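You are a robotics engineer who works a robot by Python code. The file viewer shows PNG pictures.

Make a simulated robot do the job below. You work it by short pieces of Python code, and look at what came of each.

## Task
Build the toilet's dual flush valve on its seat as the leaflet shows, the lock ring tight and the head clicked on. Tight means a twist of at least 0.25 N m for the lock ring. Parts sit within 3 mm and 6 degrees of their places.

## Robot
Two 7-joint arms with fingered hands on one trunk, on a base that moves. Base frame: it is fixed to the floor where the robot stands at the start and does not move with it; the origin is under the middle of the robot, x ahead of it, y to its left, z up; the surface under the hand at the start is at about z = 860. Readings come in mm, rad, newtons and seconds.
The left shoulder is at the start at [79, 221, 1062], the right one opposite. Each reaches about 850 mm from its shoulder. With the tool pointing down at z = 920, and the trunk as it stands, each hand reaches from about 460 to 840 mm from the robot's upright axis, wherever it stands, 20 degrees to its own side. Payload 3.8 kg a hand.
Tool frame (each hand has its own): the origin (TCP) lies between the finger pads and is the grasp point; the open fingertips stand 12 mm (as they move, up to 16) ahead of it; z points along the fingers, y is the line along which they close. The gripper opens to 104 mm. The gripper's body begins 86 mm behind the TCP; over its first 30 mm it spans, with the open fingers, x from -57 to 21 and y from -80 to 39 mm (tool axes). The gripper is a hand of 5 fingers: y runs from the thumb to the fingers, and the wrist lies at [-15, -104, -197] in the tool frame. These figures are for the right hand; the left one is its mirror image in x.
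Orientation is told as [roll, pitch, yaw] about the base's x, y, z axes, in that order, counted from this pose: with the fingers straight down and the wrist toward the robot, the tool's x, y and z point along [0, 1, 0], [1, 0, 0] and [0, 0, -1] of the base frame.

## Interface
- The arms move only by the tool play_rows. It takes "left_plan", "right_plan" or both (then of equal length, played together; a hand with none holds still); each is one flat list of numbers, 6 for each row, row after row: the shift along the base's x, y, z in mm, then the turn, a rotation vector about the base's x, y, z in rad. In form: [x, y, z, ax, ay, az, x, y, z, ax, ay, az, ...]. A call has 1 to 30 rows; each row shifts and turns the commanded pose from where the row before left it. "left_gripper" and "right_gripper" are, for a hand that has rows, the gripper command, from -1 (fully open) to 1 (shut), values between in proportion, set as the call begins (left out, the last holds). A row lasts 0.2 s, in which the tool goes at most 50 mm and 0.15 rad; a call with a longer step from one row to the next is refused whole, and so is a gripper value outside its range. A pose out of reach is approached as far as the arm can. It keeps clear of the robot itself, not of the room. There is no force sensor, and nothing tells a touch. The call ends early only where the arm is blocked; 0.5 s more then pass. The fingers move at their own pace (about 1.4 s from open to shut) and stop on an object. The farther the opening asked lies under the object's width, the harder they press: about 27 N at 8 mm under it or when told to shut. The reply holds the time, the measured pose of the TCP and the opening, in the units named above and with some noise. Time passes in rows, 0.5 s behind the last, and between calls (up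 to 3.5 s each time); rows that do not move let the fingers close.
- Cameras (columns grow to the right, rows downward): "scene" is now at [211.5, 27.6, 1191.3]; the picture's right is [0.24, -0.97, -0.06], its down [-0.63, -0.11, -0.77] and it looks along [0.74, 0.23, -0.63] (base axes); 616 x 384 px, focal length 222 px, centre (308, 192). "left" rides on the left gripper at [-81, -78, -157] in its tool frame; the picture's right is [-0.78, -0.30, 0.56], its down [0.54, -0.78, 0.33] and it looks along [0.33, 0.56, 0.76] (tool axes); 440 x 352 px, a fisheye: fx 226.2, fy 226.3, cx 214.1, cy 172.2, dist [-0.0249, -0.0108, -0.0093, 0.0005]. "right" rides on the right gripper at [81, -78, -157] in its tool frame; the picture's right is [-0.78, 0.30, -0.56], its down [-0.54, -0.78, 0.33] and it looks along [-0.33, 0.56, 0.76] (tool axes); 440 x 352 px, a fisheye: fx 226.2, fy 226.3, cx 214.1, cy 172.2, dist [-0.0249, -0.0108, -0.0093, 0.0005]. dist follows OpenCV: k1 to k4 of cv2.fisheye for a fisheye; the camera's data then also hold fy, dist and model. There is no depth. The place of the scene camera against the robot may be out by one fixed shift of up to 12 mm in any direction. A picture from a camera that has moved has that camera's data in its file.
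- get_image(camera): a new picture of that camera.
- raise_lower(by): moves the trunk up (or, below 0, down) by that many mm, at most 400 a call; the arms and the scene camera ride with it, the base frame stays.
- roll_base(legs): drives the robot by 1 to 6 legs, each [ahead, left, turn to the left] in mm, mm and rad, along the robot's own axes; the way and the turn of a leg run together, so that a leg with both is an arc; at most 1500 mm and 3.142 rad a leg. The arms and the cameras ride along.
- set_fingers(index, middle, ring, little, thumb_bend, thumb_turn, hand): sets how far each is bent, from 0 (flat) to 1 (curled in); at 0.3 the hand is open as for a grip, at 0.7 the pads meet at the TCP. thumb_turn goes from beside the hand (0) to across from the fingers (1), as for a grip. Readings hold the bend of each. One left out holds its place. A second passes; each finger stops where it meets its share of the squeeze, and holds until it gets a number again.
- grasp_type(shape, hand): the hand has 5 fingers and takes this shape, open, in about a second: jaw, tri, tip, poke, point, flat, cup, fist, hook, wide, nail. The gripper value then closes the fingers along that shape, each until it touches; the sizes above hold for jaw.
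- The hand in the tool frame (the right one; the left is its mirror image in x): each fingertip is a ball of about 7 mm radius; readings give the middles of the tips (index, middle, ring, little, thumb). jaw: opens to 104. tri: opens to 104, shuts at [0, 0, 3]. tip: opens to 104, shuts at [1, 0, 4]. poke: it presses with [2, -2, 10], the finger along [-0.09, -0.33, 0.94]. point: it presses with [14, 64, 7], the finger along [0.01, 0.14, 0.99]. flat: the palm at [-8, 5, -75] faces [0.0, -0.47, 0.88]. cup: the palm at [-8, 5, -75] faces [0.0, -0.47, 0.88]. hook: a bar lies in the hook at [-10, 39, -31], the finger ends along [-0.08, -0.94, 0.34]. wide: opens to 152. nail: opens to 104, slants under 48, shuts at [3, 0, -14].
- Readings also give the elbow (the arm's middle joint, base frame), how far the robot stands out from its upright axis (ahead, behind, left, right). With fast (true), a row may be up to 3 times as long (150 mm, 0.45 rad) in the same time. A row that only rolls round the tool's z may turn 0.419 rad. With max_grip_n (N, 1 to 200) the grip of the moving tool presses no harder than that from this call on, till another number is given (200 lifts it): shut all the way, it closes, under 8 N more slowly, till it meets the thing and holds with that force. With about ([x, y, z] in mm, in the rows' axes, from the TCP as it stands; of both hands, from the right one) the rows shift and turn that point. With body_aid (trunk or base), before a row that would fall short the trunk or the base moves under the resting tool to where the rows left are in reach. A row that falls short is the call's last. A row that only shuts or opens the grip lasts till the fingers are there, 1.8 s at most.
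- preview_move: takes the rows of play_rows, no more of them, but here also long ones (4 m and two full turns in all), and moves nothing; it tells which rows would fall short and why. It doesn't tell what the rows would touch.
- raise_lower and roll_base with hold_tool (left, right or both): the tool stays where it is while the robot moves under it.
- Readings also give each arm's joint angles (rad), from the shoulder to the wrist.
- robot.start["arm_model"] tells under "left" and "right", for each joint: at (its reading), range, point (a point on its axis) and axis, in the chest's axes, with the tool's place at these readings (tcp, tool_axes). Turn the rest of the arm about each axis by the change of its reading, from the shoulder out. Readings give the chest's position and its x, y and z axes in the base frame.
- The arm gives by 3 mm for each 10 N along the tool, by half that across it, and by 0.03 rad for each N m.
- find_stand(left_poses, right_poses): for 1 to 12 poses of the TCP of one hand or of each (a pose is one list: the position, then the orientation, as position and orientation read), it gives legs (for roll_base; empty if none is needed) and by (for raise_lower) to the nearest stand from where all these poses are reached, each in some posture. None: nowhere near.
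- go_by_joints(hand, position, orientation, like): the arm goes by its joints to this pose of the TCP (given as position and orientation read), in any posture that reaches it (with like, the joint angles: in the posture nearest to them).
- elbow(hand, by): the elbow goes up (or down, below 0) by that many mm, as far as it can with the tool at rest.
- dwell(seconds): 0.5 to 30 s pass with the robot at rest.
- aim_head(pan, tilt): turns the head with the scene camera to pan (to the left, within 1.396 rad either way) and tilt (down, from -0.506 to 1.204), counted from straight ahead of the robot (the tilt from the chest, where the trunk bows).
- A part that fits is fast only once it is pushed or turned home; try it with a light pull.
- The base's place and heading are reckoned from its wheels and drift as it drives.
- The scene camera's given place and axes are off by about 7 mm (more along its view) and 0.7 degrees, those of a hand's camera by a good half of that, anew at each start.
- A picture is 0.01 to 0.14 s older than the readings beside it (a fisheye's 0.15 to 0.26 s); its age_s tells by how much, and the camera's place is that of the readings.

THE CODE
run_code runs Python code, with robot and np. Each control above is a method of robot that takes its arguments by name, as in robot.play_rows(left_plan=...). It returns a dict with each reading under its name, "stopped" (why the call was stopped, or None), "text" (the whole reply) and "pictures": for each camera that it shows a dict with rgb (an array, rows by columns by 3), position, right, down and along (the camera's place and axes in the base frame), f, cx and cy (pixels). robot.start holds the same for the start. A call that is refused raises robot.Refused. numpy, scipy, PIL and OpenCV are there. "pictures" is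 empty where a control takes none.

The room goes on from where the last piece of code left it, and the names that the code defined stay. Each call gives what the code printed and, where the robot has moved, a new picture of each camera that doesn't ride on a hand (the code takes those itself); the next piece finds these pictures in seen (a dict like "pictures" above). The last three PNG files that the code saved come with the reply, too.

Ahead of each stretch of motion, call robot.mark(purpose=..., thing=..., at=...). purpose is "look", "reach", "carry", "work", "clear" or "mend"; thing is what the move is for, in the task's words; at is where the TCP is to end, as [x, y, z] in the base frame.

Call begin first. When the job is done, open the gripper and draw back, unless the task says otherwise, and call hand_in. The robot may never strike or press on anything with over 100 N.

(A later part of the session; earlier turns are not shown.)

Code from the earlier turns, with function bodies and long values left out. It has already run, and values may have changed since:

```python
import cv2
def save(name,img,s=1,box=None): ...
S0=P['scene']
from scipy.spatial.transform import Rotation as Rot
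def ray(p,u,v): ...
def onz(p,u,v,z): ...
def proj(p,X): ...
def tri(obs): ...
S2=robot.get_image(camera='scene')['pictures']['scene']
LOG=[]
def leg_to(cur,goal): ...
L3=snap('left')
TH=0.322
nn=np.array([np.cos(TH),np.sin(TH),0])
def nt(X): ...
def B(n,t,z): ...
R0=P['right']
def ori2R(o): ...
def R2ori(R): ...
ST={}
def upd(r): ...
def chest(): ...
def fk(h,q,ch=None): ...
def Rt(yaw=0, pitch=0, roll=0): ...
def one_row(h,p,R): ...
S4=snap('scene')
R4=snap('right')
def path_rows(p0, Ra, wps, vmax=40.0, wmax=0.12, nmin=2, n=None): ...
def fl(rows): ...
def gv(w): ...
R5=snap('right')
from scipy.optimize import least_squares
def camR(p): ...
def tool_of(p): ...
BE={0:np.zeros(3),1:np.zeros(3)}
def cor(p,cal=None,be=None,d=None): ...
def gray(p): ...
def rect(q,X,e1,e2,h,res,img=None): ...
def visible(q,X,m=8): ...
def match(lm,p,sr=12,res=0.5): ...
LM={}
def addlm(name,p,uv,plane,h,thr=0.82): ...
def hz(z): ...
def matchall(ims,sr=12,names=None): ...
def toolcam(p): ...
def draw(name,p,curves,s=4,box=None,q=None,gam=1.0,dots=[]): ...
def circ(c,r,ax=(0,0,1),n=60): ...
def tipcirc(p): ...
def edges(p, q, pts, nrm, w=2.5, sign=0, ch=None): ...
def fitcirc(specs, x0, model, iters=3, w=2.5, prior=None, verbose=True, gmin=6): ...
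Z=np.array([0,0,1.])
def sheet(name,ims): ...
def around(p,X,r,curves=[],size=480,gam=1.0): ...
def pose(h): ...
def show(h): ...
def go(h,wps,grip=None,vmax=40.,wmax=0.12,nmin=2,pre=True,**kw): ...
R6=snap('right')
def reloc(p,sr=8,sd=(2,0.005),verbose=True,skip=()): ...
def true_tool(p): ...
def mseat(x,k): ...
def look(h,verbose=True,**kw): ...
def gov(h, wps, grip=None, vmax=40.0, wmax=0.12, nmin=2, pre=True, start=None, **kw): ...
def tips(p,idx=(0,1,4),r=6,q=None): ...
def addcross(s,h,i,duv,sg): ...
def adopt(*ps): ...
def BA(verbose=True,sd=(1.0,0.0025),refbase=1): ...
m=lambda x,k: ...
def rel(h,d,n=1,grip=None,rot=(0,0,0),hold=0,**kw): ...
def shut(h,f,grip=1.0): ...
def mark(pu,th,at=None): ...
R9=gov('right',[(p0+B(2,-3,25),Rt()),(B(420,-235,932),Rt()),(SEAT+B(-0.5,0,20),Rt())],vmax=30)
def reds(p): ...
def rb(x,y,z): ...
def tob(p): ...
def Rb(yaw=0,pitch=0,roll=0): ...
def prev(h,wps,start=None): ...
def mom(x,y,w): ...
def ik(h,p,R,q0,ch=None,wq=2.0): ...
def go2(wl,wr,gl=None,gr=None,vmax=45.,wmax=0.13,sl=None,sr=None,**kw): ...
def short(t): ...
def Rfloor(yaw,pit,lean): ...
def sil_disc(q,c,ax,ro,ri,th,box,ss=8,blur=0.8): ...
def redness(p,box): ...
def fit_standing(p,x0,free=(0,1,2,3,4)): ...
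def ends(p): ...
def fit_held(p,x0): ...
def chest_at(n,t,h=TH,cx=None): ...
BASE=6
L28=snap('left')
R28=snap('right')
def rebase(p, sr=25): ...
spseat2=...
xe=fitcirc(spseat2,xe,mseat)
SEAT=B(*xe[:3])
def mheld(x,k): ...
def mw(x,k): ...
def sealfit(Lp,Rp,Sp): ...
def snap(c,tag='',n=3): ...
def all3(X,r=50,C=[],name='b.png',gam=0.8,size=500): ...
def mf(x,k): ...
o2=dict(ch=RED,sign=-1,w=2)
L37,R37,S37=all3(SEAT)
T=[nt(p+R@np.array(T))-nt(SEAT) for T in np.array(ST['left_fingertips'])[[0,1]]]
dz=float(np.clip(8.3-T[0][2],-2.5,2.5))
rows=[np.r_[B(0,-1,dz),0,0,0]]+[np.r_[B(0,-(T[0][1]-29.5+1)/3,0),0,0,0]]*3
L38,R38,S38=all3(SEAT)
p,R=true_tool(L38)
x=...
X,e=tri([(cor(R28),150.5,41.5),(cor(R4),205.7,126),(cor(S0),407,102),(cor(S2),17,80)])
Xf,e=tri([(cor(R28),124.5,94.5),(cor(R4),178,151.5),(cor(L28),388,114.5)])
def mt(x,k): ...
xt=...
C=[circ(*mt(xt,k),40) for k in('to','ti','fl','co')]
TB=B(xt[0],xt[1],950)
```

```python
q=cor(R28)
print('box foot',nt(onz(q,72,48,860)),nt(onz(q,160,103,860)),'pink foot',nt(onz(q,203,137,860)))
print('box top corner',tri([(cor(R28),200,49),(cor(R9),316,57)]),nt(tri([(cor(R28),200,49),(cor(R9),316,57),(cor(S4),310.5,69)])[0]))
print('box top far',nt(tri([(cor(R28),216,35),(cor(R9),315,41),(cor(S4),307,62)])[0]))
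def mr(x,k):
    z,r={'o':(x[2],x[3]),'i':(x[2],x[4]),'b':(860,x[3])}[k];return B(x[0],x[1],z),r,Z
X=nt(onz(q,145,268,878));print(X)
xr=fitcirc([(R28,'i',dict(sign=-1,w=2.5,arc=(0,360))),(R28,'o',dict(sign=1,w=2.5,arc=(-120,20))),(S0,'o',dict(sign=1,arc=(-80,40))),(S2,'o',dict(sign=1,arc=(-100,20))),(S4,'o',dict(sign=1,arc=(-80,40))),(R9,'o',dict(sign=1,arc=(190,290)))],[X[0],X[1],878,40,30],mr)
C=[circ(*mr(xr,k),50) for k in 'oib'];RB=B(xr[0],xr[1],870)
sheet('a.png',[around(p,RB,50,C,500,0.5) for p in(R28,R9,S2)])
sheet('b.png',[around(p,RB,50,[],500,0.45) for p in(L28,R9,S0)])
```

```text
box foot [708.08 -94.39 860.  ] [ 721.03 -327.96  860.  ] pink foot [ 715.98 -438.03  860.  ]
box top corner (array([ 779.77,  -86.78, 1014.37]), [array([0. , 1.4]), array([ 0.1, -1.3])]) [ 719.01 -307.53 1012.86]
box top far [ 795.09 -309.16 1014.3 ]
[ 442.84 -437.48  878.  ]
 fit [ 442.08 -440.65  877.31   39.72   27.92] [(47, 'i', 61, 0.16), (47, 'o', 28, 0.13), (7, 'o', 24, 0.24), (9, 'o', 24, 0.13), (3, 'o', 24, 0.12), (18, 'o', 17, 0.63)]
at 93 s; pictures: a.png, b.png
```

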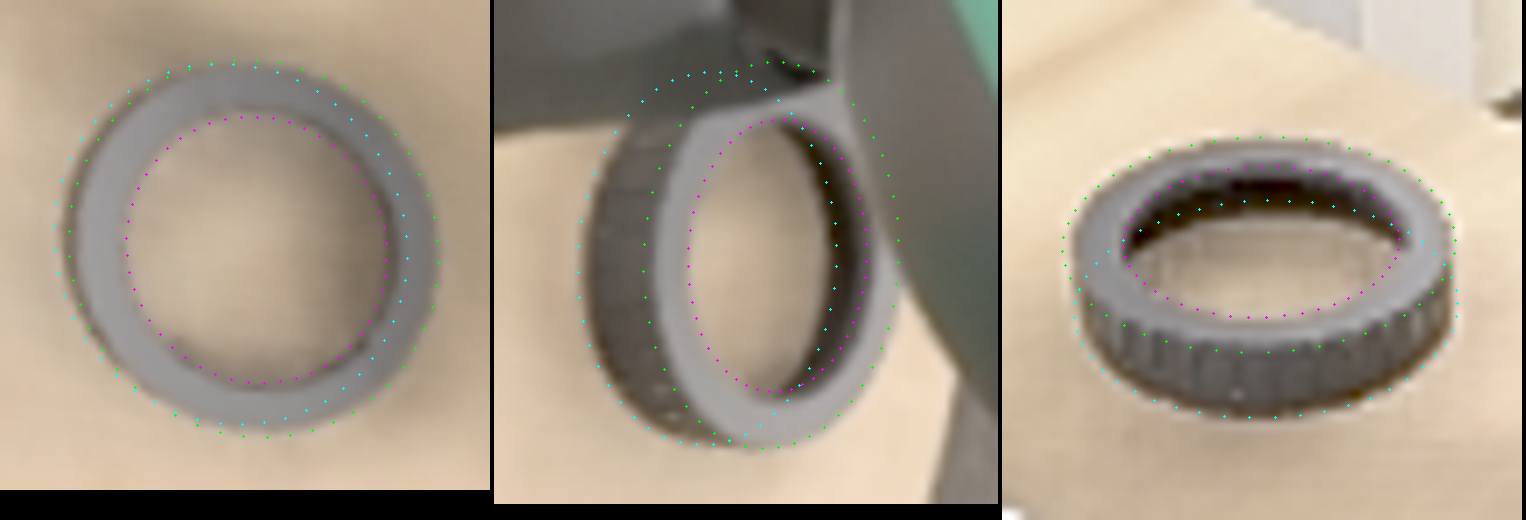

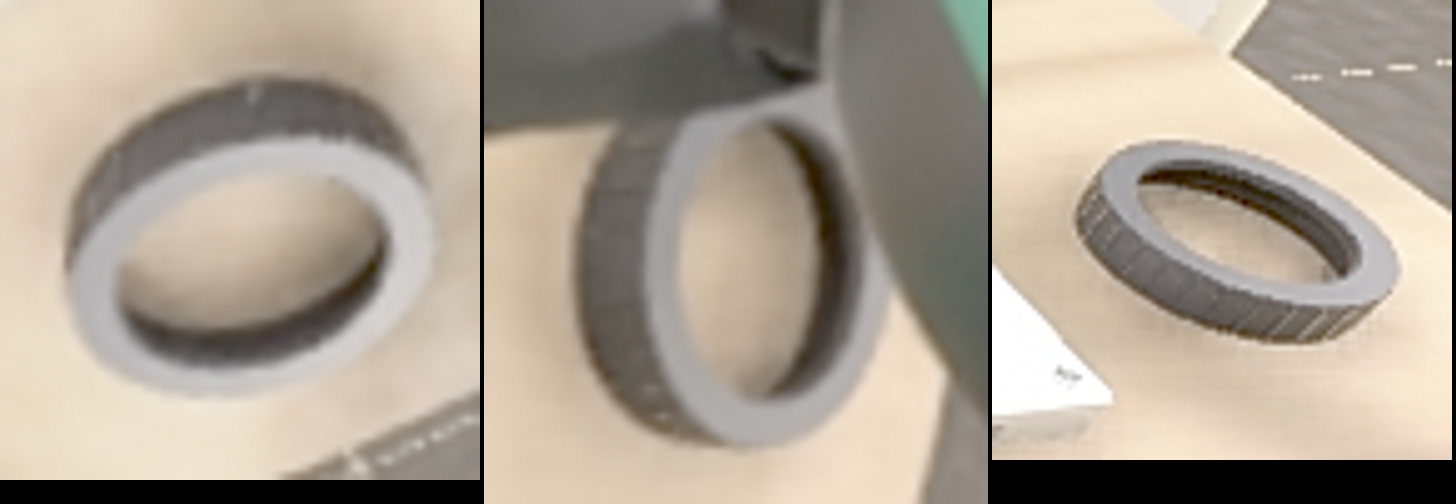

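```python
TUBE=B(xt[0],xt[1],xt[2])
def W2O(p,R=None):
    # true (landmark) frame -> odometry frame of this stand
    be=BE.get(BASE,np.zeros(3));x,y,_=ST['robot x, y, heading'];c=np.array([x,y,0]);Rz=Rot.from_euler('z',-be[2]).as_matrix()
    p2=Rz@(np.array(p)-c-[be[0],be[1],0])+c
    return p2 if R is None else (p2,Rz@R)
def drive(n,t,yaw=0,**kw):
    global BASE
    be=BE.get(BASE,np.zeros(3)).copy();x,y,h=ST['robot x, y, heading'];g=B(n,t,0)
    L=leg_to([x+be[0],y+be[1],h+be[2]],[g[0],g[1],TH+np.radians(yaw)])
    r=upd(robot.roll_base(legs=[L],**kw));x2,y2,h2=ST['robot x, y, heading']
    d=np.array([x2-x,y2-y]);BASE+=1;BE[BASE]=be+[-be[2]*d[1],be[2]*d[0],0]
    print('base',nt([x2+BE[BASE][0],y2+BE[BASE][1],0])[:2],np.degrees(h2+BE[BASE][2]-TH));return r
x,y,h=ST['robot x, y, heading'];b0=np.array([x+BE[6][0],y+BE[6][1],0]);sh=B(0,-150,0)-b0;print(nt(b0),nt(sh))
mark('clear','the seal',B(350,-250,975))
sl=true_tool(L38);sr=true_tool(R38)
go2([(sl[0]+B(-5,15,25),Rt(90,45)),(B(440,-120,975)-sh,Rt(90,45))],[(TUBE+B(-8,0,55)-sh,Rt(0,0))],gr=gv(58),sl=sl,sr=sr,vmax=30)
mark('reach','the overflow tube',TUBE-[0,0,14])
drive(0,-150)
S39=snap('scene');rebase(S39);reloc(S39)
L39=look('left');R39=look('right')
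save('a.png',R39['rgb'],3);save('b.png',L39['rgb'],3)
```

```text
[-104.52 -308.12    0.  ] [104.52 158.12   0.  ]
left ntz [ 329.88 -281.47  976.24] rpy [-0.09 44.82 89.42] open 28.5 q [1.206, 0.658, -1.187, 1.88, 1.333, -1.644, 2.719] elb [ 158.     65.36 1135.7 ] t 94.3
right ntz [ 535.39 -438.02 1072.95] rpy [-0.08  0.2  -0.8 ] open 57.6 q [1.435, 0.48, -1.124, 1.326, -2.274, 1.382, -2.409] elb [ 178.54 -643.79 1180.8 ] t 94.3
base [  -3.56 -150.19] -0.4207452723011661
base 7 [ 0.76 -0.99] 9.574826996642425 19 0.06967159334617179
reloc 79 scene 19 / 19 med 0.12 d ntz [-0.59  0.49  0.07] mrad [-0.68 -0.72 -0.52]
reloc 80 left 13 / 18 med 0.24 d ntz [ 6.89  5.5  -1.23] mrad [-9.17  5.43  0.44]
  true left [ 439.86 -116.12  975.24] rpy [ 0.37 45.42 90.69]
reloc 81 right 4 / 4 med 0.3 d ntz [2.67 4.18 0.6 ] mrad [ 3.62 -4.91 -4.41]
  true right [ 646.57 -269.34 1074.47] rpy [ 0.26 -0.25 -0.14]
at 96 s; pictures: scene, a.png, b.png
```

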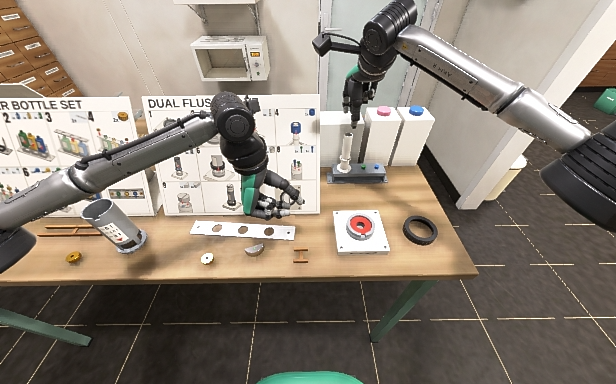

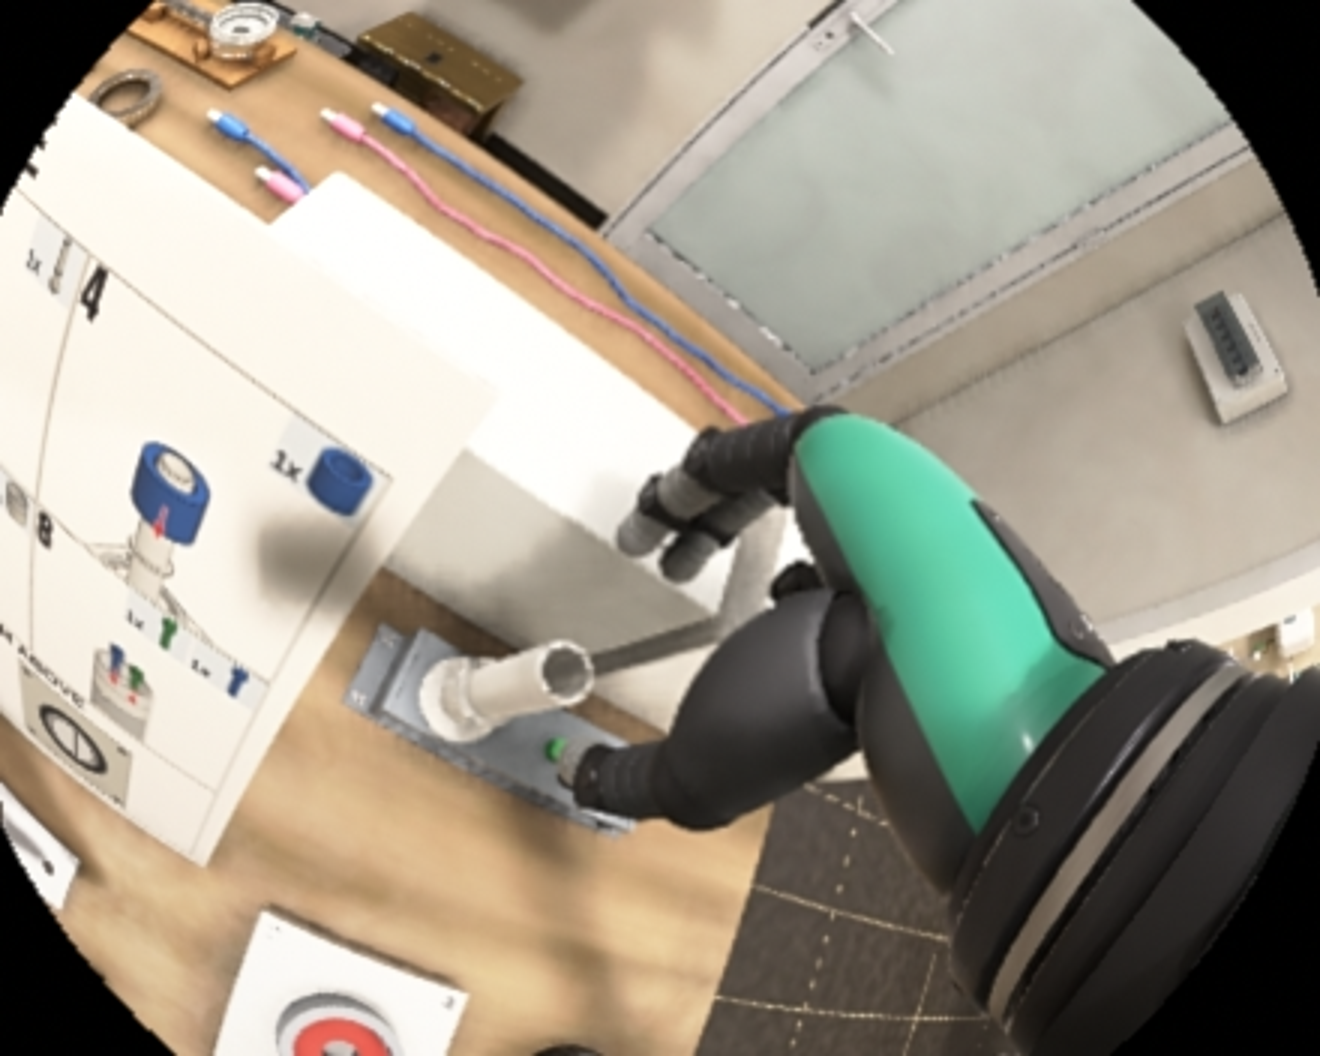

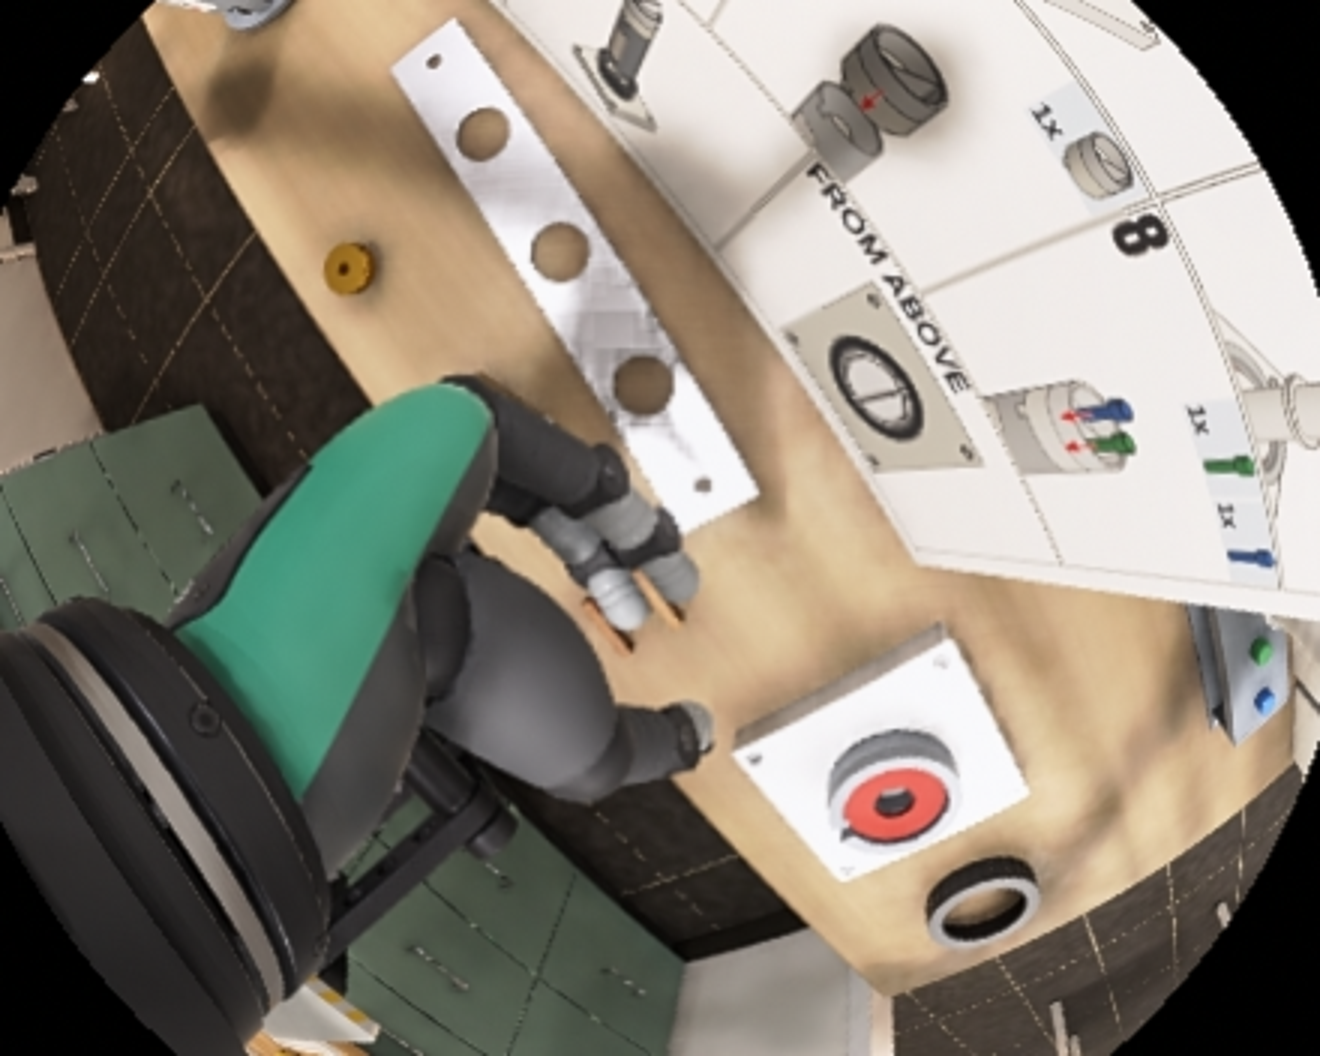

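```python
L39=look('left');R39=look('right')
Xs=np.array([LM[k]['X'] for k in LM if k.startswith('lf_')]);c=Xs.mean(0);nl=np.linalg.svd(Xs-c)[2][2];nl*=-np.sign(nl@nn)
e1=np.cross(Z,nl);e1/=np.linalg.norm(e1);e2=np.cross(e1,nl)  # right, down
if e2[2]>0: e2=-e2
def leaf(p,k,h=45,off=(0,0),res=0.18):
    q=cor(p);return np.clip(rect(q,LM[k]['X']+off[0]*e1+off[1]*e2,e1,e2,h,res,img=p['f32'].astype(np.float32) if 'f32' in p else p['rgb']),0,255).astype(np.uint8)
sheet('a.png',[leaf(L39,'lf_s7',45,(0,5)),leaf(L39,'lf_s8',40,(-3,0)),leaf(L28,'lf_s8',40,(-3,0))])
sheet('b.png',[leaf(L39,'lf_above',40),leaf(R6,'lf_fin',45,(0,-15)),leaf(R5,'lf_s6',45)])
xt2=fitcirc([(R39,'ti',dict(sign=1,w=3)),(R39,'fl',dict(sign=-1,arc=(60,200),w=3))],xt,mt,prior=lambda x:[(x[2]-1016.5)*5,(x[5]-902.4)*5,x[3]-12.2,x[7]-925,x[8]-14])
sheet('c.png',[around(R39,TUBE-[0,0,30],45,[circ(*mt(xt2,k),40) for k in('to','ti','fl')],600,1.5)])
```

```text
reloc 82 left 13 / 18 med 0.25 d ntz [ 6.87  5.5  -1.22] mrad [-9.2   5.35  0.48]
  true left [ 439.85 -116.12  975.24] rpy [ 0.36 45.42 90.69]
reloc 83 right 4 / 4 med 0.3 d ntz [2.65 4.18 0.59] mrad [ 3.63 -4.98 -4.5 ]
  true right [ 646.56 -269.35 1074.46] rpy [ 0.26 -0.25 -0.14]
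 fit [ 651.99 -277.52 1016.47   12.2     9.3   902.42   23.75  925.     14.  ] [(83, 'ti', 72, 0.13), (83, 'fl', 26, 0.45)]
at 96 s; pictures: a.png, b.png, c.png
```

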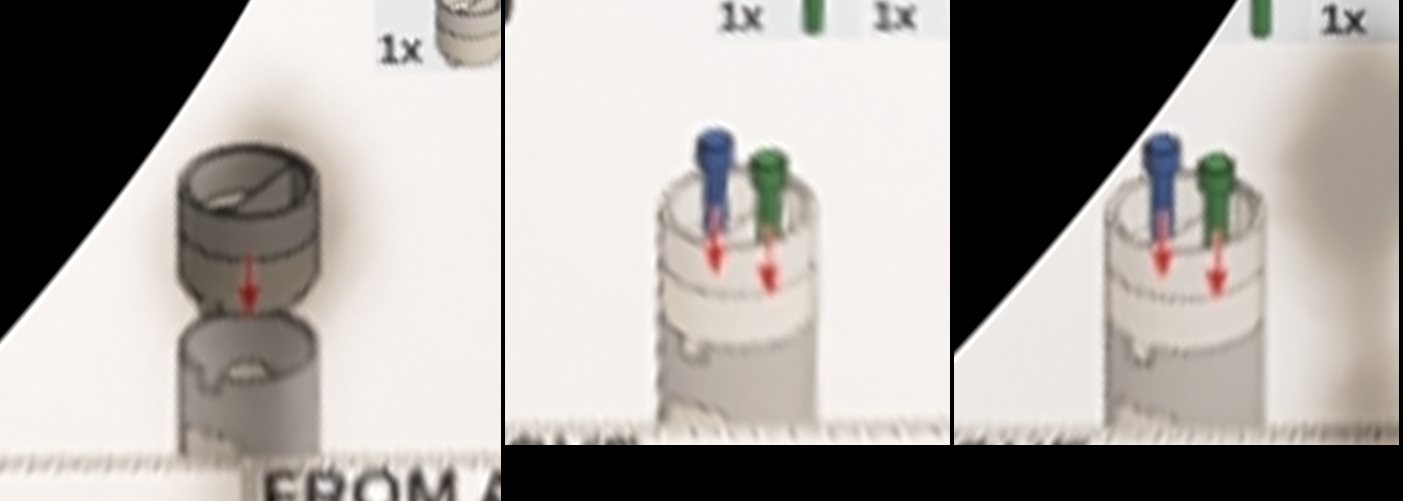

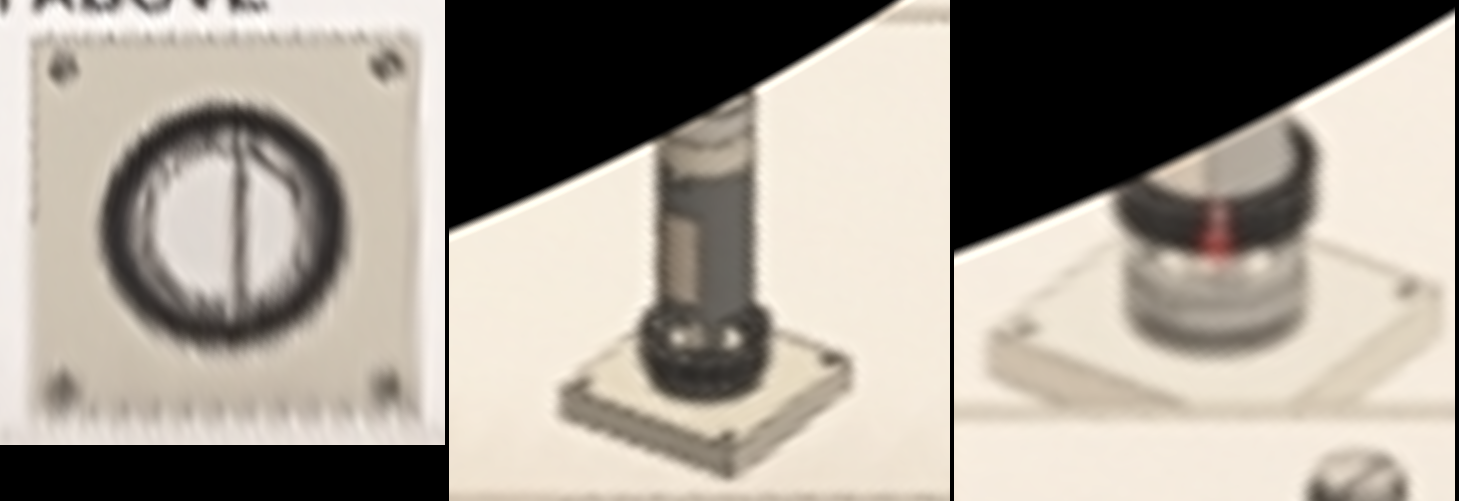

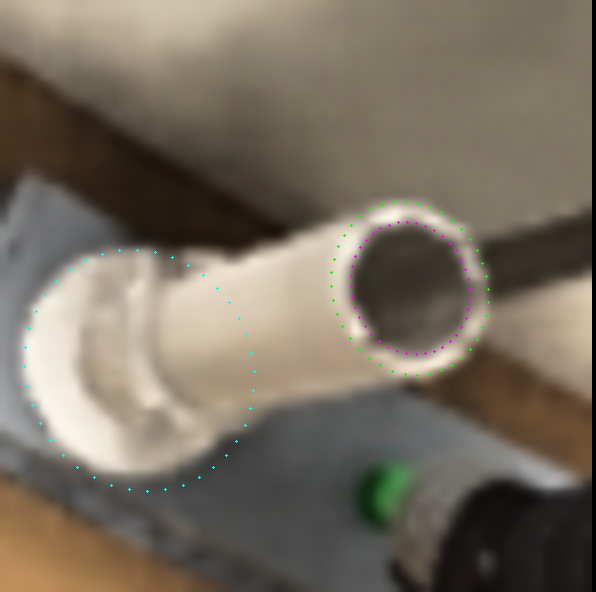

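```python
TUBE=B(xt2[0],xt2[1],1016.5)
R40=gov('right',[(TUBE+B(-0.5,0,20),Rt()),(TUBE+B(-0.5,0,-13),Rt())],grip=gv(50),vmax=20)
S40=snap('scene');reloc(S40)
def fit_tool_circle(p,x0,arc,sign,free_z=False,w=3,ch=None,ax=(0,0,-1)):
    q=toolcam(p);q['id']=p['id']
    m=lambda x,k:(x[:3],x[3],np.array(ax,float))
    return fitcirc([(p,0,dict(q=q,sign=sign,arc=arc,w=w,ch=ch))],x0,m,prior=lambda x:[(x[3]-x0[3])*5,(x[2]-x0[2])*0.2])
p,R=true_tool(R40);print('expected',R.T@(TUBE-p))
x=fit_tool_circle(R40,np.r_[R.T@(TUBE-p),9.3],(0,360),1)
q,C=tipcirc(R40);sheet('a.png',[draw(None,R40,C+[circ(x[:3],9.3),circ(x[:3],12.2)],6,(160,140,270,280),q,1.0),around(S40,TUBE,50,tips(R40,q=cor(S40))+[circ(TUBE,12.2)],700)])
```

```text
right ntz [ 648.82 -283.51 1004.19] rpy [-0.1  -0.03 -0.5 ] open 49.5 q [1.335, 0.499, -1.176, 1.311, -2.327, 1.251, -2.386] elb [ 279.71 -489.37 1158.6 ] t 97.5
reloc 84 right 3 / 3 med 0.08 d ntz [1.79 1.52 1.85] mrad [  6.02  13.08 -21.13]
  true right [ 648.74 -277.32 1004.56] rpy [ 0.23  0.73 -1.16]
  err ntz [-2.74  0.2   1.06] deg [ 0.23  0.73 -1.16]
reloc 85 scene 18 / 19 med 0.1 d ntz [-0.79  0.78  0.04] mrad [-0.74 -1.06 -0.95]
expected [ -0.09   3.09 -11.98]
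 fit [  7.2   -2.32 -17.62   9.37] [(84, 0, 72, 0.27)]
at 97 s; pictures: scene, a.png
```

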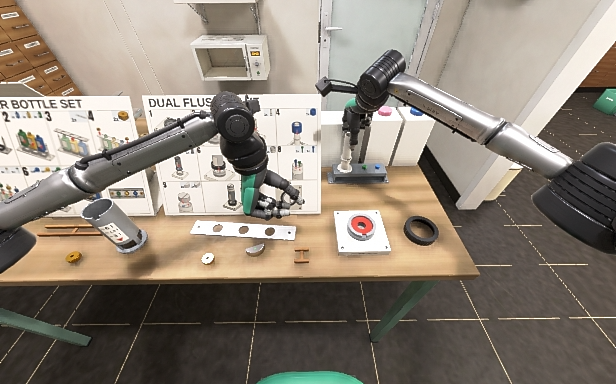

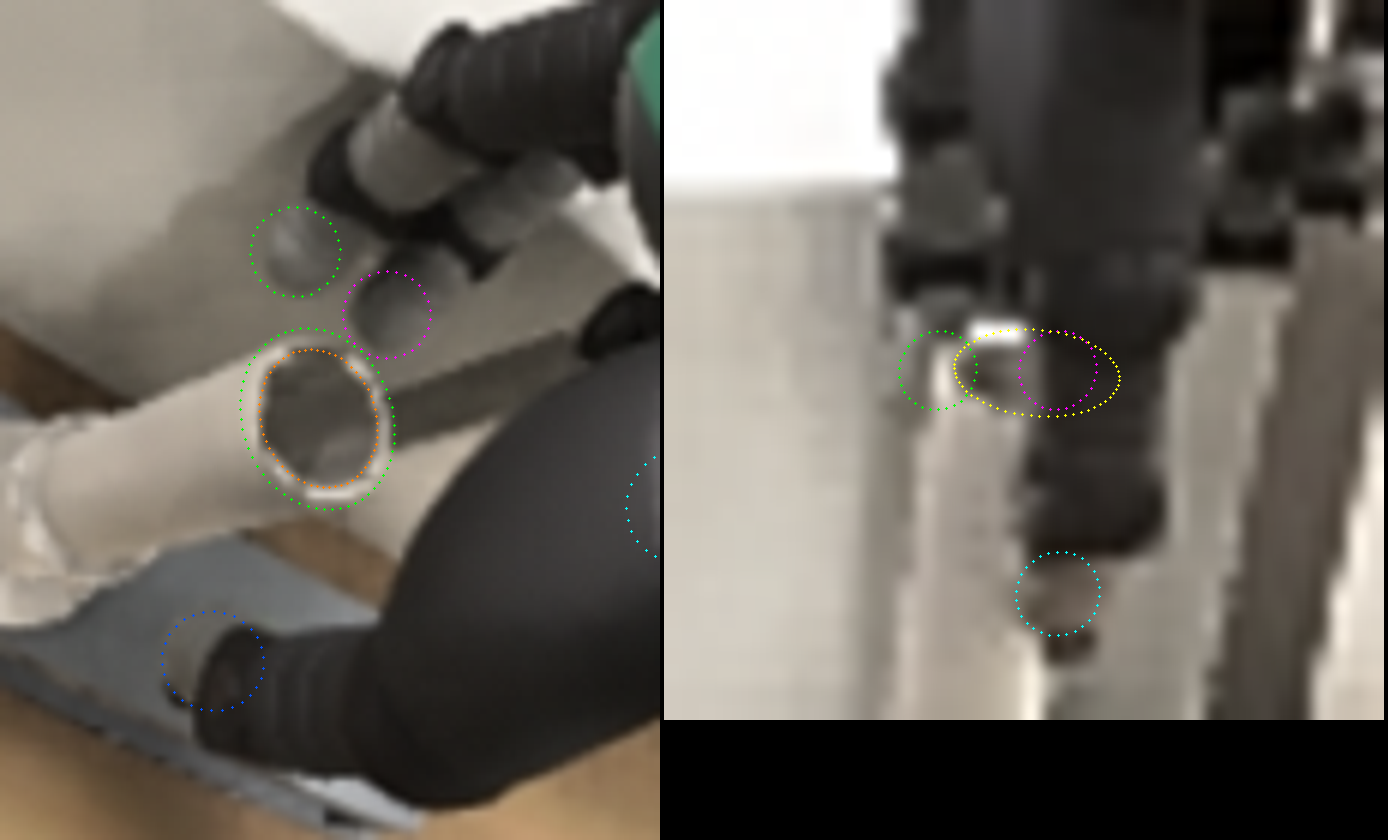

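```python
for k,l in LM.items():
    if k.startswith('lf_'):
        l['e1'],l['e2']=e1,-e2
        p=LOG[l['ref'][0]];q=cor(p);q['g']=gray(p);d=ray(q,*l['ref'][1]);X=q['position']+d*((l['X']-q['position'])@d)
        l['T']=cv2.GaussianBlur(rect(q,X,l['e1'],l['e2'],l['h'],0.5),(0,0),1.5)
adopt(S39,L39,R39,S40,R40)
used=sorted({i for l in LM.values() for i in l['obs']})
matchall([LOG[i] for i in used],6);BA();matchall([LOG[i] for i in used],4);BA()
print(nt(true_tool(R40)[0]),LOG[R40['id']]['d'],LOG[L39['id']]['d'])
for k,l in LM.items():
    e=[np.linalg.norm(proj(cor(LOG[i]),l['X'])[0]-o) for i,o in l['obs'].items()];print(k,len(e),np.round(np.median(e),2),np.round(np.max(e),2),end=' | ')
rel('right',B(0.5,4.2,-1.5),2)
shut('right',14)
R41=snap('right');x=fit_tool_circle(R41,[0,0,-13,9.6],(0,360),1)
q,C=tipcirc(R41);sheet('a.png',[draw(None,R41,C+[circ(x[:3],9.3),circ(x[:3],12.2)],6,(160,140,270,280),q,1.0)])
```

```text
scene [  1.46   2.48   9.22 -14.01   4.03  14.43  -2.19  -5.91  -3.12] +- [0.58 3.1  1.8  1.08 1.53 1.26 1.28 1.13 3.47]
left [ -2.57   1.54  -1.27 -11.32   0.07  -0.64] +- [0.54 0.51 0.75 1.58 1.42 1.69]
right [ 3.17 -2.71 -3.52 -3.84  0.53  0.37] +- [0.46 0.46 0.66 1.51 1.41 1.54]
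{0: array([ 1.26, -0.71,  2.39]), 6: array([ 4.98, -1.02, 11.79]), 7: array([1.56, 1.56, 9.97])} h4 [ 444.51 -111.08  864.07] plate [ 440.94 -287.62  880.06]
scene [  1.45   2.49   9.22 -13.97   3.95  14.41  -2.19  -5.94  -3.11] +- [0.58 3.1  1.8  1.07 1.53 1.26 1.28 1.13 3.47]
left [ -2.49   1.51  -1.33 -11.44  -0.26  -0.72] +- [0.53 0.5  0.75 1.57 1.41 1.69]
right [ 3.2  -2.66 -3.53 -3.57  0.44  0.38] +- [0.46 0.46 0.66 1.52 1.41 1.54]
{0: array([ 1.26, -0.74,  2.44]), 6: array([ 4.92, -0.99, 11.75]), 7: array([ 1.57,  1.53, 10.01])} h4 [ 444.5  -111.07  864.1 ] plate [ 440.95 -287.6   880.07]
[ 650.48 -278.02 1005.69] [-0.52 -2.19  1.66 -0.    0.    0.  ] [ 2.15  2.4  -0.9  -0.   -0.    0.  ]
lf_above 19 0.07 0.23 | lf_s8 17 0.04 0.2 | lf_s4 16 0.07 0.15 | lf_s7 16 0.07 0.35 | lf_fin 18 0.06 0.71 | lf_i7 16 0.07 0.25 | lf_i4 18 0.13 1.31 | lf_i8 17 0.09 0.4 | lf_txt 17 0.07 0.27 | lf_txt2 16 0.05 0.39 | lf_n8 17 0.05 0.32 | lf_s6 17 0.06 0.2 | h0 16 0.09 0.23 | h1 18 0.07 0.34 | h2 21 0.11 0.43 | h3 23 0.07 0.83 | h4 22 0.13 0.36 | seal 2 0.01 0.01 | nut 15 0.07 0.27 | btn 3 0.11 0.12 | FL 18 0.14 0.41 | FR 15 0.1 0.96 | NR 17 0.12 0.8 | green 19 0.35 0.73 | blue 17 0.15 0.43 | NL 13 0.14 0.26 | rk1 3 0.21 1.1 | rk2 1 1.11 1.11 | pink 1 1.33 1.33 | bluec 1 1.39 1.39 | open 14.3 [[9.1, 13.0, 3.7], [-8.3, 13.1, 4.7], [-25.2, -6.7, -56.2], [-37.1, -7.4, -62.8], [0.0, -19.6, 3.9]] [0.65, 0.65, 0.95, 0.97, 0.62, 1.0]
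 fit [ -0.86  -2.61 -15.53   9.65] [(86, 0, 71, 0.24)]
at 100 s; pictures: scene, a.png
```

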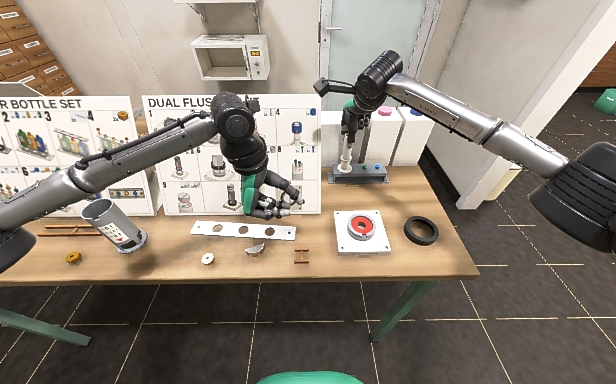

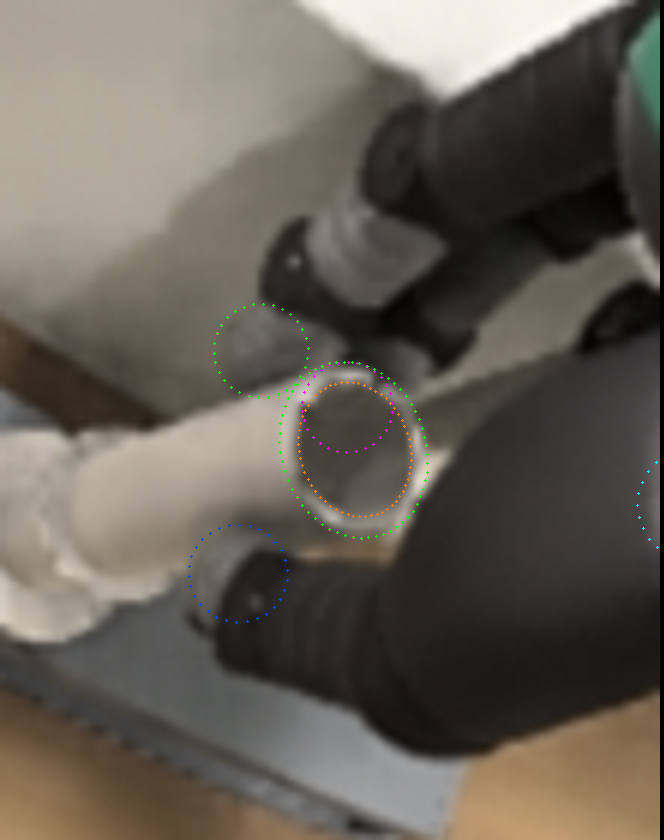

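```python
mark('carry','the overflow tube',SEAT+[0,0,100])
rel('right',[0,0,34],4);show('right');print(ST['right_fingertips'])
R42=look('right');S42=snap('scene');reloc(S42)
x=fit_tool_circle(R42,[0,0,-13,9.6],(0,360),1)
q,C=tipcirc(R42);sheet('a.png',[draw(None,R42,[circ(x[:3],9.6),circ(x[:3]+[0,0,114],21.5)],6,(130,160,250,280),q,1.0),around(S42,TUBE-[0,0,40],90,[],700)])
```

```text
right ntz [ 647.68 -279.98 1035.68] rpy [-0.16  0.18 -0.38] open 14.2 q [1.389, 0.489, -1.162, 1.311, -2.293, 1.309, -2.398] elb [ 284.17 -486.43 1171.2 ] t 101.3
[[9.1, 13.0, 3.7], [-9.2, 11.8, 3.6], [-24.9, -6.0, -65.0], [-37.0, -6.1, -70.1], [0.6, -18.5, 2.7]]
reloc 87 right 5 / 5 med 0.04 d ntz [-0.86 -1.11 -2.16] mrad [-0.94 -0.14 -2.01]
  true right [ 649.95 -273.89 1033.61] rpy [-0.21  0.18  0.08]
reloc 88 scene 18 / 18 med 0.09 d ntz [-1.22 -1.72 -0.28] mrad [ 0.06 -0.61  0.14]
 fit [ -1.35  -0.15 -14.69   9.64] [(87, 0, 72, 0.25)]
at 101 s; pictures: scene, a.png
```

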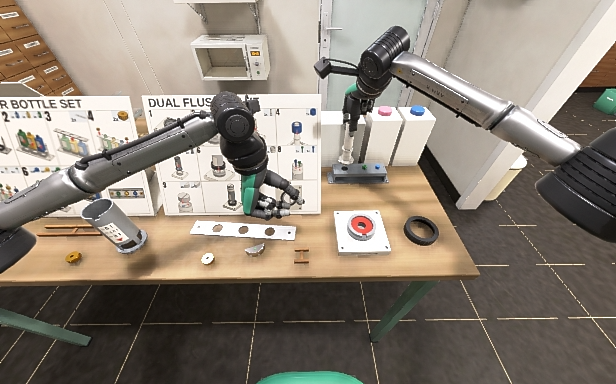

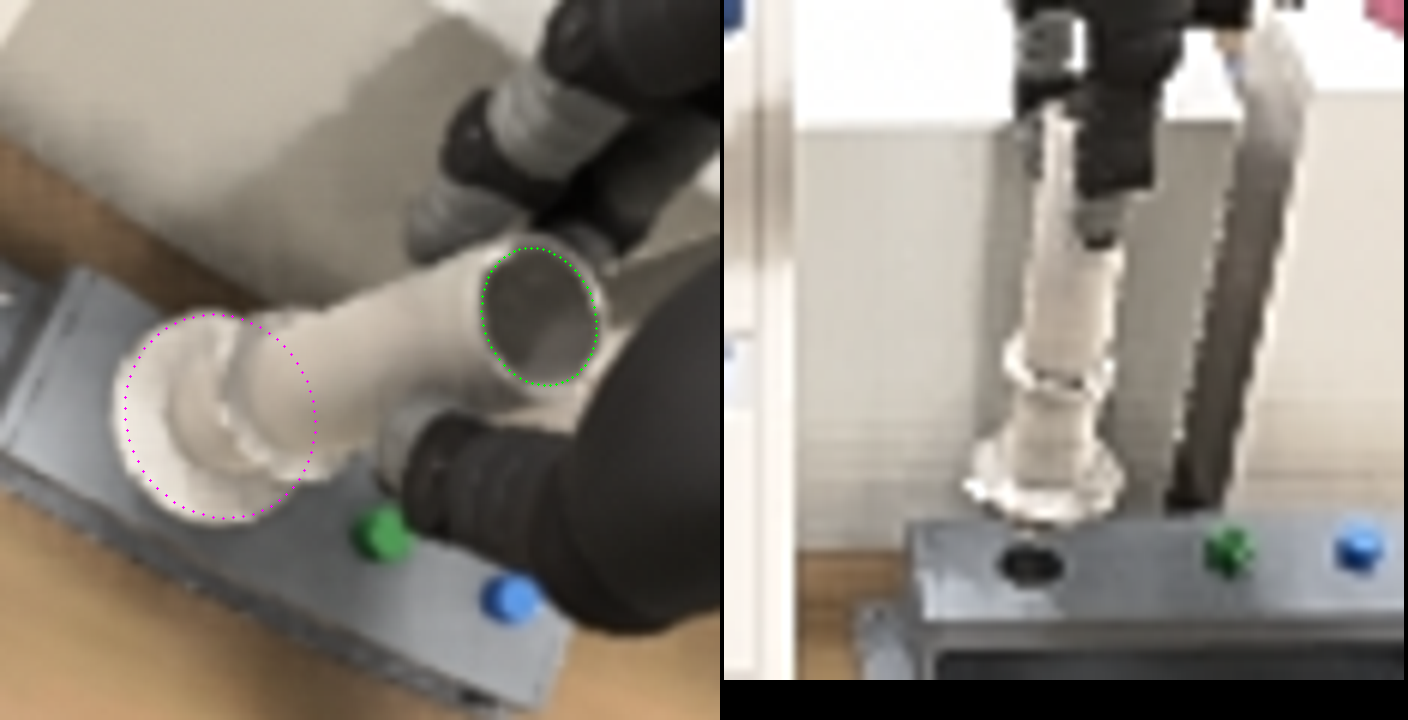

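```python
xe=fitcirc(spseat2,xe,mseat,verbose=False);SEAT=B(*xe[:3]);print(xe)
p,R=true_tool(R42)
R43=gov('right',[(B(600,-277,1040),Rt()),(SEAT+B(0,0,128),Rt())],vmax=30)
L43=look('left');S43=snap('scene');reloc(S43);print(ST['right_fingertips'])
p,R=true_tool(R43);Fc=p+R@np.array([0,0,99.])
sheet('a.png',[around(pp,Fc-[0,0,8],48,[circ(Fc,22),circ(SEAT,26.6)],500,1.3) for pp in(L43,R43,S43)])
```

```text
[ 440.51 -287.82  900.5    26.63   33.07  890.99   10.69  879.     33.  ]
right ntz [ 439.56 -293.48 1028.56] rpy [-0.18  0.21 -0.37] open 14.1 q [1.204, 0.963, -1.115, 2.262, -2.299, 1.55, -1.988] elb [ 193.1  -596.04 1158.9 ] t 103.6
reloc 89 right 14 / 15 med 0.11 d ntz [-1.88 -2.26  0.47] mrad [ 1.93 -4.23  0.69]
  true right [ 441.84 -289.95 1029.19] rpy [-0.06 -0.03  0.24]
  err ntz [ 1.34 -2.13  0.7 ] deg [-0.06 -0.03  0.24]
reloc 90 left 15 / 18 med 0.23 d ntz [-1.24 -4.02 -0.76] mrad [-2.96 -2.    1.26]
  true left [ 436.02 -119.1   975.98] rpy [-0.06 45.09 90.43]
reloc 91 scene 17 / 17 med 0.07 d ntz [-0.85 -1.23  0.34] mrad [-0.66  0.42 -0.8 ]
[[9.1, 13.0, 3.7], [-7.7, 13.8, 5.8], [-24.4, -4.0, -65.2], [-38.0, -6.2, -71.9], [-0.4, -17.3, 2.4]]
at 104 s; pictures: scene, a.png
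```

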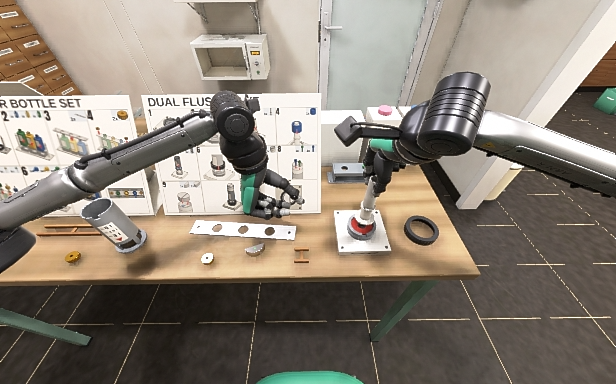

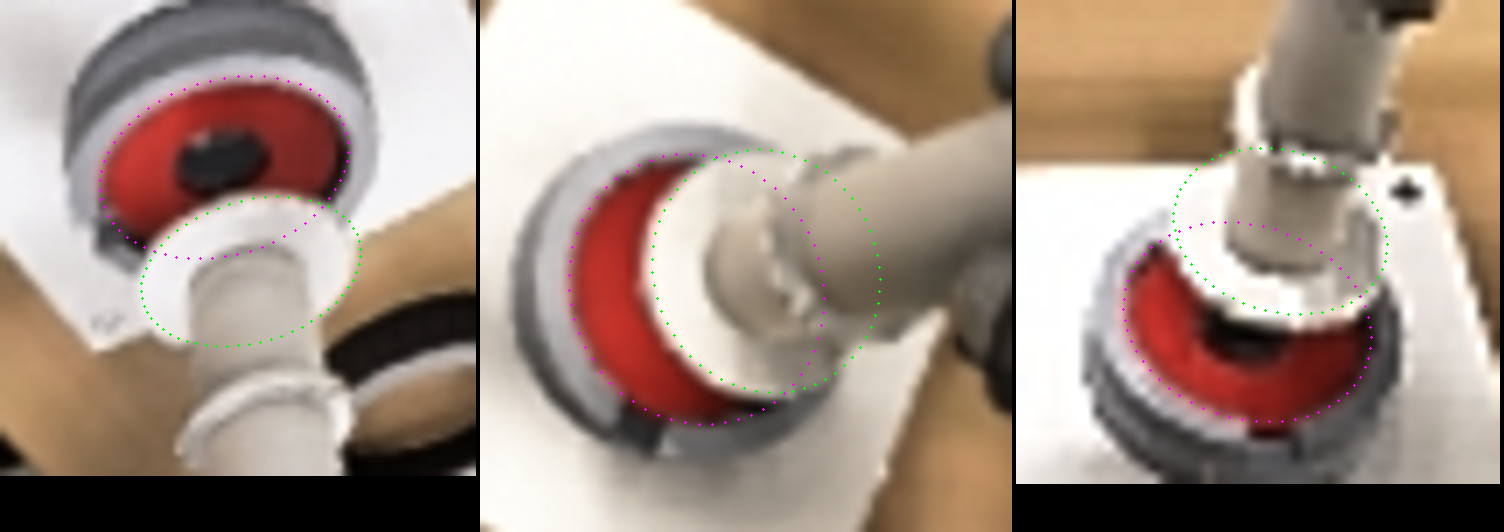

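```python
def cpts(c,r,ax,ang):
    ax=np.array(ax,float)/np.linalg.norm(ax);e1=nn-ax*(ax@nn);e1/=np.linalg.norm(e1);e2=np.cross(ax,e1)
    D=np.outer(np.cos(ang),e1)+np.outer(np.sin(ang),e2);T=-np.outer(np.sin(ang),e1)+np.outer(np.cos(ang),e2);return c+r*D,D,T
def snapto(p,specs,verbose=True):
    # turn the picture's pose a little so that known circles fall on their edges; specs: (centre,r,opts)
    d0=p['d'].copy() if p.get('d') is not None else np.zeros(6);d=d0.copy()
    for it in range(3):
        q=cor(p,d=d);data=[]
        for c,r,o in specs:
            arcs=o.get('arc',(0,360));arcs=[arcs] if np.ndim(arcs)==1 else arcs
            ang=np.radians(np.concatenate([np.arange(a0,a1,5.) for a0,a1 in arcs]));Pn,D,T=cpts(c,r,Z,ang)
            a=proj(q,Pn);tg=proj(q,Pn+0.1*T)-a;n=np.c_[tg[:,1],-tg[:,0]];n/=np.linalg.norm(n,axis=1,keepdims=True);n*=np.sign(np.sum(n*(proj(q,Pn+0.1*D)-a),1))[:,None]
            e,g=edges(p,q,Pn,n,o.get('w',1.8),o.get('sign',0),o.get('ch'));ok=g>6;data.append((Pn[ok],e[ok],n[ok]))
        Pn,e,n=[np.vstack([x[i] for x in data]) for i in range(3)]
        f=lambda y:np.r_[np.sum((proj(cor(p,d=d0+np.r_[y,0,0,0]),Pn)-e)*n,1),y*0.25]
        s=least_squares(f,np.zeros(3),loss='soft_l1',f_scale=0.25);d=d0+np.r_[s.x,0,0,0]
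    p['d']=d
    if verbose: print(' snap',p['cam'],nt(s.x),len(e),round(np.median(np.abs(s.fun[:-3])),2))
def az(p,X): 
    d=nt(cor(p)['position']-X);return np.degrees(np.arctan2(d[1],d[0]))
print([az(p,SEAT) for p in(L43,R43,S43)])
def seatsnap(L,R,S):
    if L: snapto(L,[(SEAT,26.6,dict(sign=1,arc=(-50,110))),(SEAT-[0,0,21],33.1,dict(sign=1,arc=(-30,100)))])
    if R: snapto(R,[(SEAT,26.6,dict(sign=1,arc=[(50,165),(195,220)])),(SEAT-[0,0,21],33.1,dict(sign=1,arc=(60,210)))])
    if S: snapto(S,[(SEAT,26.6,dict(sign=1,arc=[(70,160),(200,240)])),(SEAT-[0,0,21],33.1,dict(sign=1,arc=(90,230)))])
seatsnap(L43,R43,S43)
def mfl(x,k):
    c=B(*x[:3]);return {'t':(c,x[3],Z),'b':(c-[0,0,3],x[3],Z),'n':(c,12.1,Z)}[k]
BL=(0,0.5,0.5)
def flfit(L,R,S,x0):
    x=fitcirc([(L,'b',dict(sign=-1,ch=BL,arc=(-40,100))),(L,'t',dict(sign=-1,ch=(-1,0,2),arc=(-90,-55))),(R,'b',dict(sign=-1,ch=BL,arc=(70,215))),(S,'b',dict(sign=-1,ch=BL,arc=(100,230)))],x0,mfl)
    sheet('a.png',[around(pp,B(*x[:3])-[0,0,8],48,[circ(*mfl(x,k)) for k in 'tbn']+[circ(SEAT,26.6)],500,1.3) for pp in(L,R,S)]);return x
xf=flfit(L43,R43,S43,np.r_[nt(Fc),22]);print('flange - seat',xf[:3]-nt(SEAT))
xtp=fit_tool_circle(R43,[0,0,-14.5,9.6],(0,360),1);p,R=true_tool(R43);print('top',nt(p+R@xtp[:3]-SEAT))
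```

```text
[np.float64(71.90235678122019), np.float64(133.97994166973191), np.float64(157.26641380230214)]
 snap left [-0.69 -3.06 -5.03] 57 0.17
 snap right [ 0.48 -0.42 -2.09] 57 0.18
 snap scene [ 0.32  0.24 -0.24] 54 0.17
 fit [ 441.18 -289.74  929.95   22.18] [(90, 'b', 25, 0.25), (90, 't', 5, 0.47), (89, 'b', 29, 0.24), (91, 'b', 26, 0.13)]
flange - seat [ 0.67 -1.91 29.45]
 fit [ -2.7    0.65 -13.91   9.59] [(89, 0, 72, 0.13)]
top [  2.47  -5.23 140.52]
at 104 s; pictures: a.png
```

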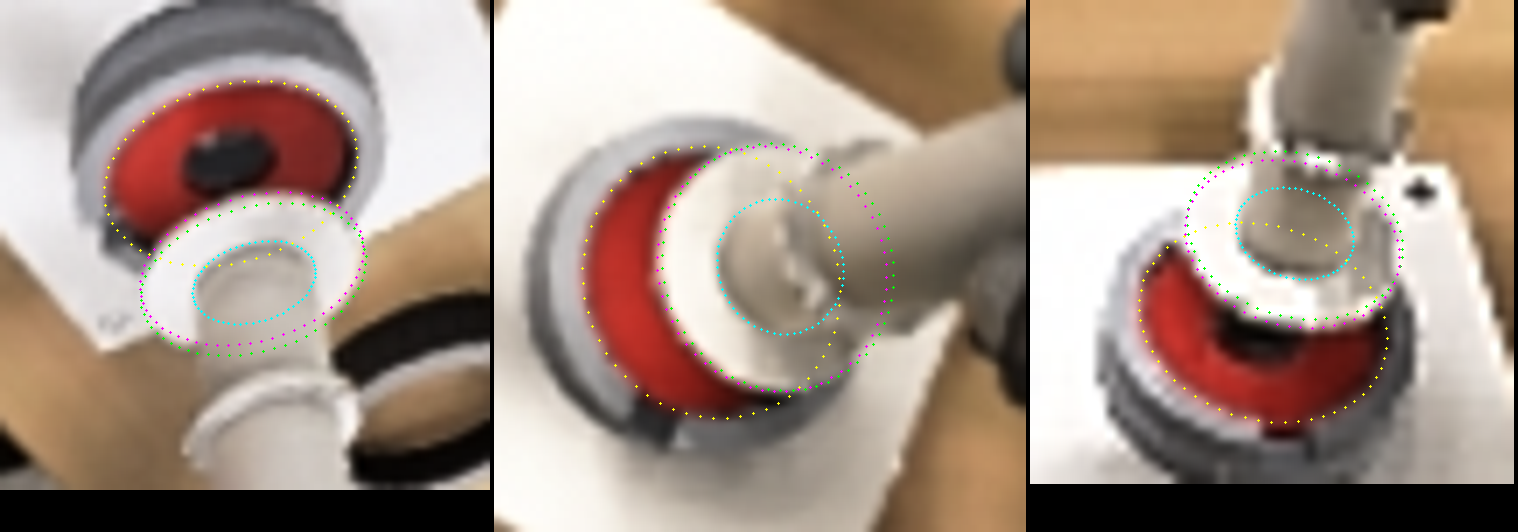

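```python
def relabout(h,d,rv,about,n=3,grip=None,hold=0,**kw):
    # shift the point `about` (from the TCP) by d and turn about it
    rv=np.array(rv,float);about=np.array(about,float);dd=np.array(d)+about-Rot.from_rotvec(rv).apply(about)
    return rel(h,dd,n,grip,rv,hold,**kw)
relabout('right',B(-0.7,2.0,-15),np.radians(B(-1.3,-0.7,0)),[0,0,-99],3);show('right')
L44,R44,S44=all3(SEAT);seatsnap(L44,R44,S44)
xf=flfit(L44,R44,S44,xf+[-0.7,2,-15,0]);print('flange - seat',xf[:3]-nt(SEAT))
```

```text
right ntz [ 436.7  -290.42 1014.52] rpy [-1.26 -0.58 -0.41] open 14.2 q [1.183, 0.953, -1.15, 2.271, -2.363, 1.545, -1.969] elb [ 198.89 -595.76 1153.3 ] t 104.5
reloc 92 left 15 / 17 med 0.2 d ntz [-0.65 -4.09 -0.99] mrad [-2.31 -0.55 -0.14]
  true left [ 436.18 -118.99  975.91] rpy [ 0.04 45.05 90.42]
reloc 93 right 12 / 12 med 0.1 d ntz [-0.3  -2.69  2.45] mrad [ 2.43  0.68 -1.11]
  true right [ 439.59 -287.42 1016.71] rpy [-1.12 -0.54  0.1 ]
 snap left [-0.52 -2.93 -4.64] 58 0.13
 snap right [ 0.32 -0.29 -1.  ] 58 0.22
 snap scene [ 0.48  0.23 -0.22] 53 0.18
 fit [ 439.09 -288.26  917.5    21.87] [(92, 'b', 27, 0.15), (92, 't', 3, 0.02), (93, 'b', 29, 0.13), (94, 'b', 26, 0.24)]
flange - seat [-1.42 -0.44 17.  ]
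at 104 s; pictures: scene, b.png, a.png
```

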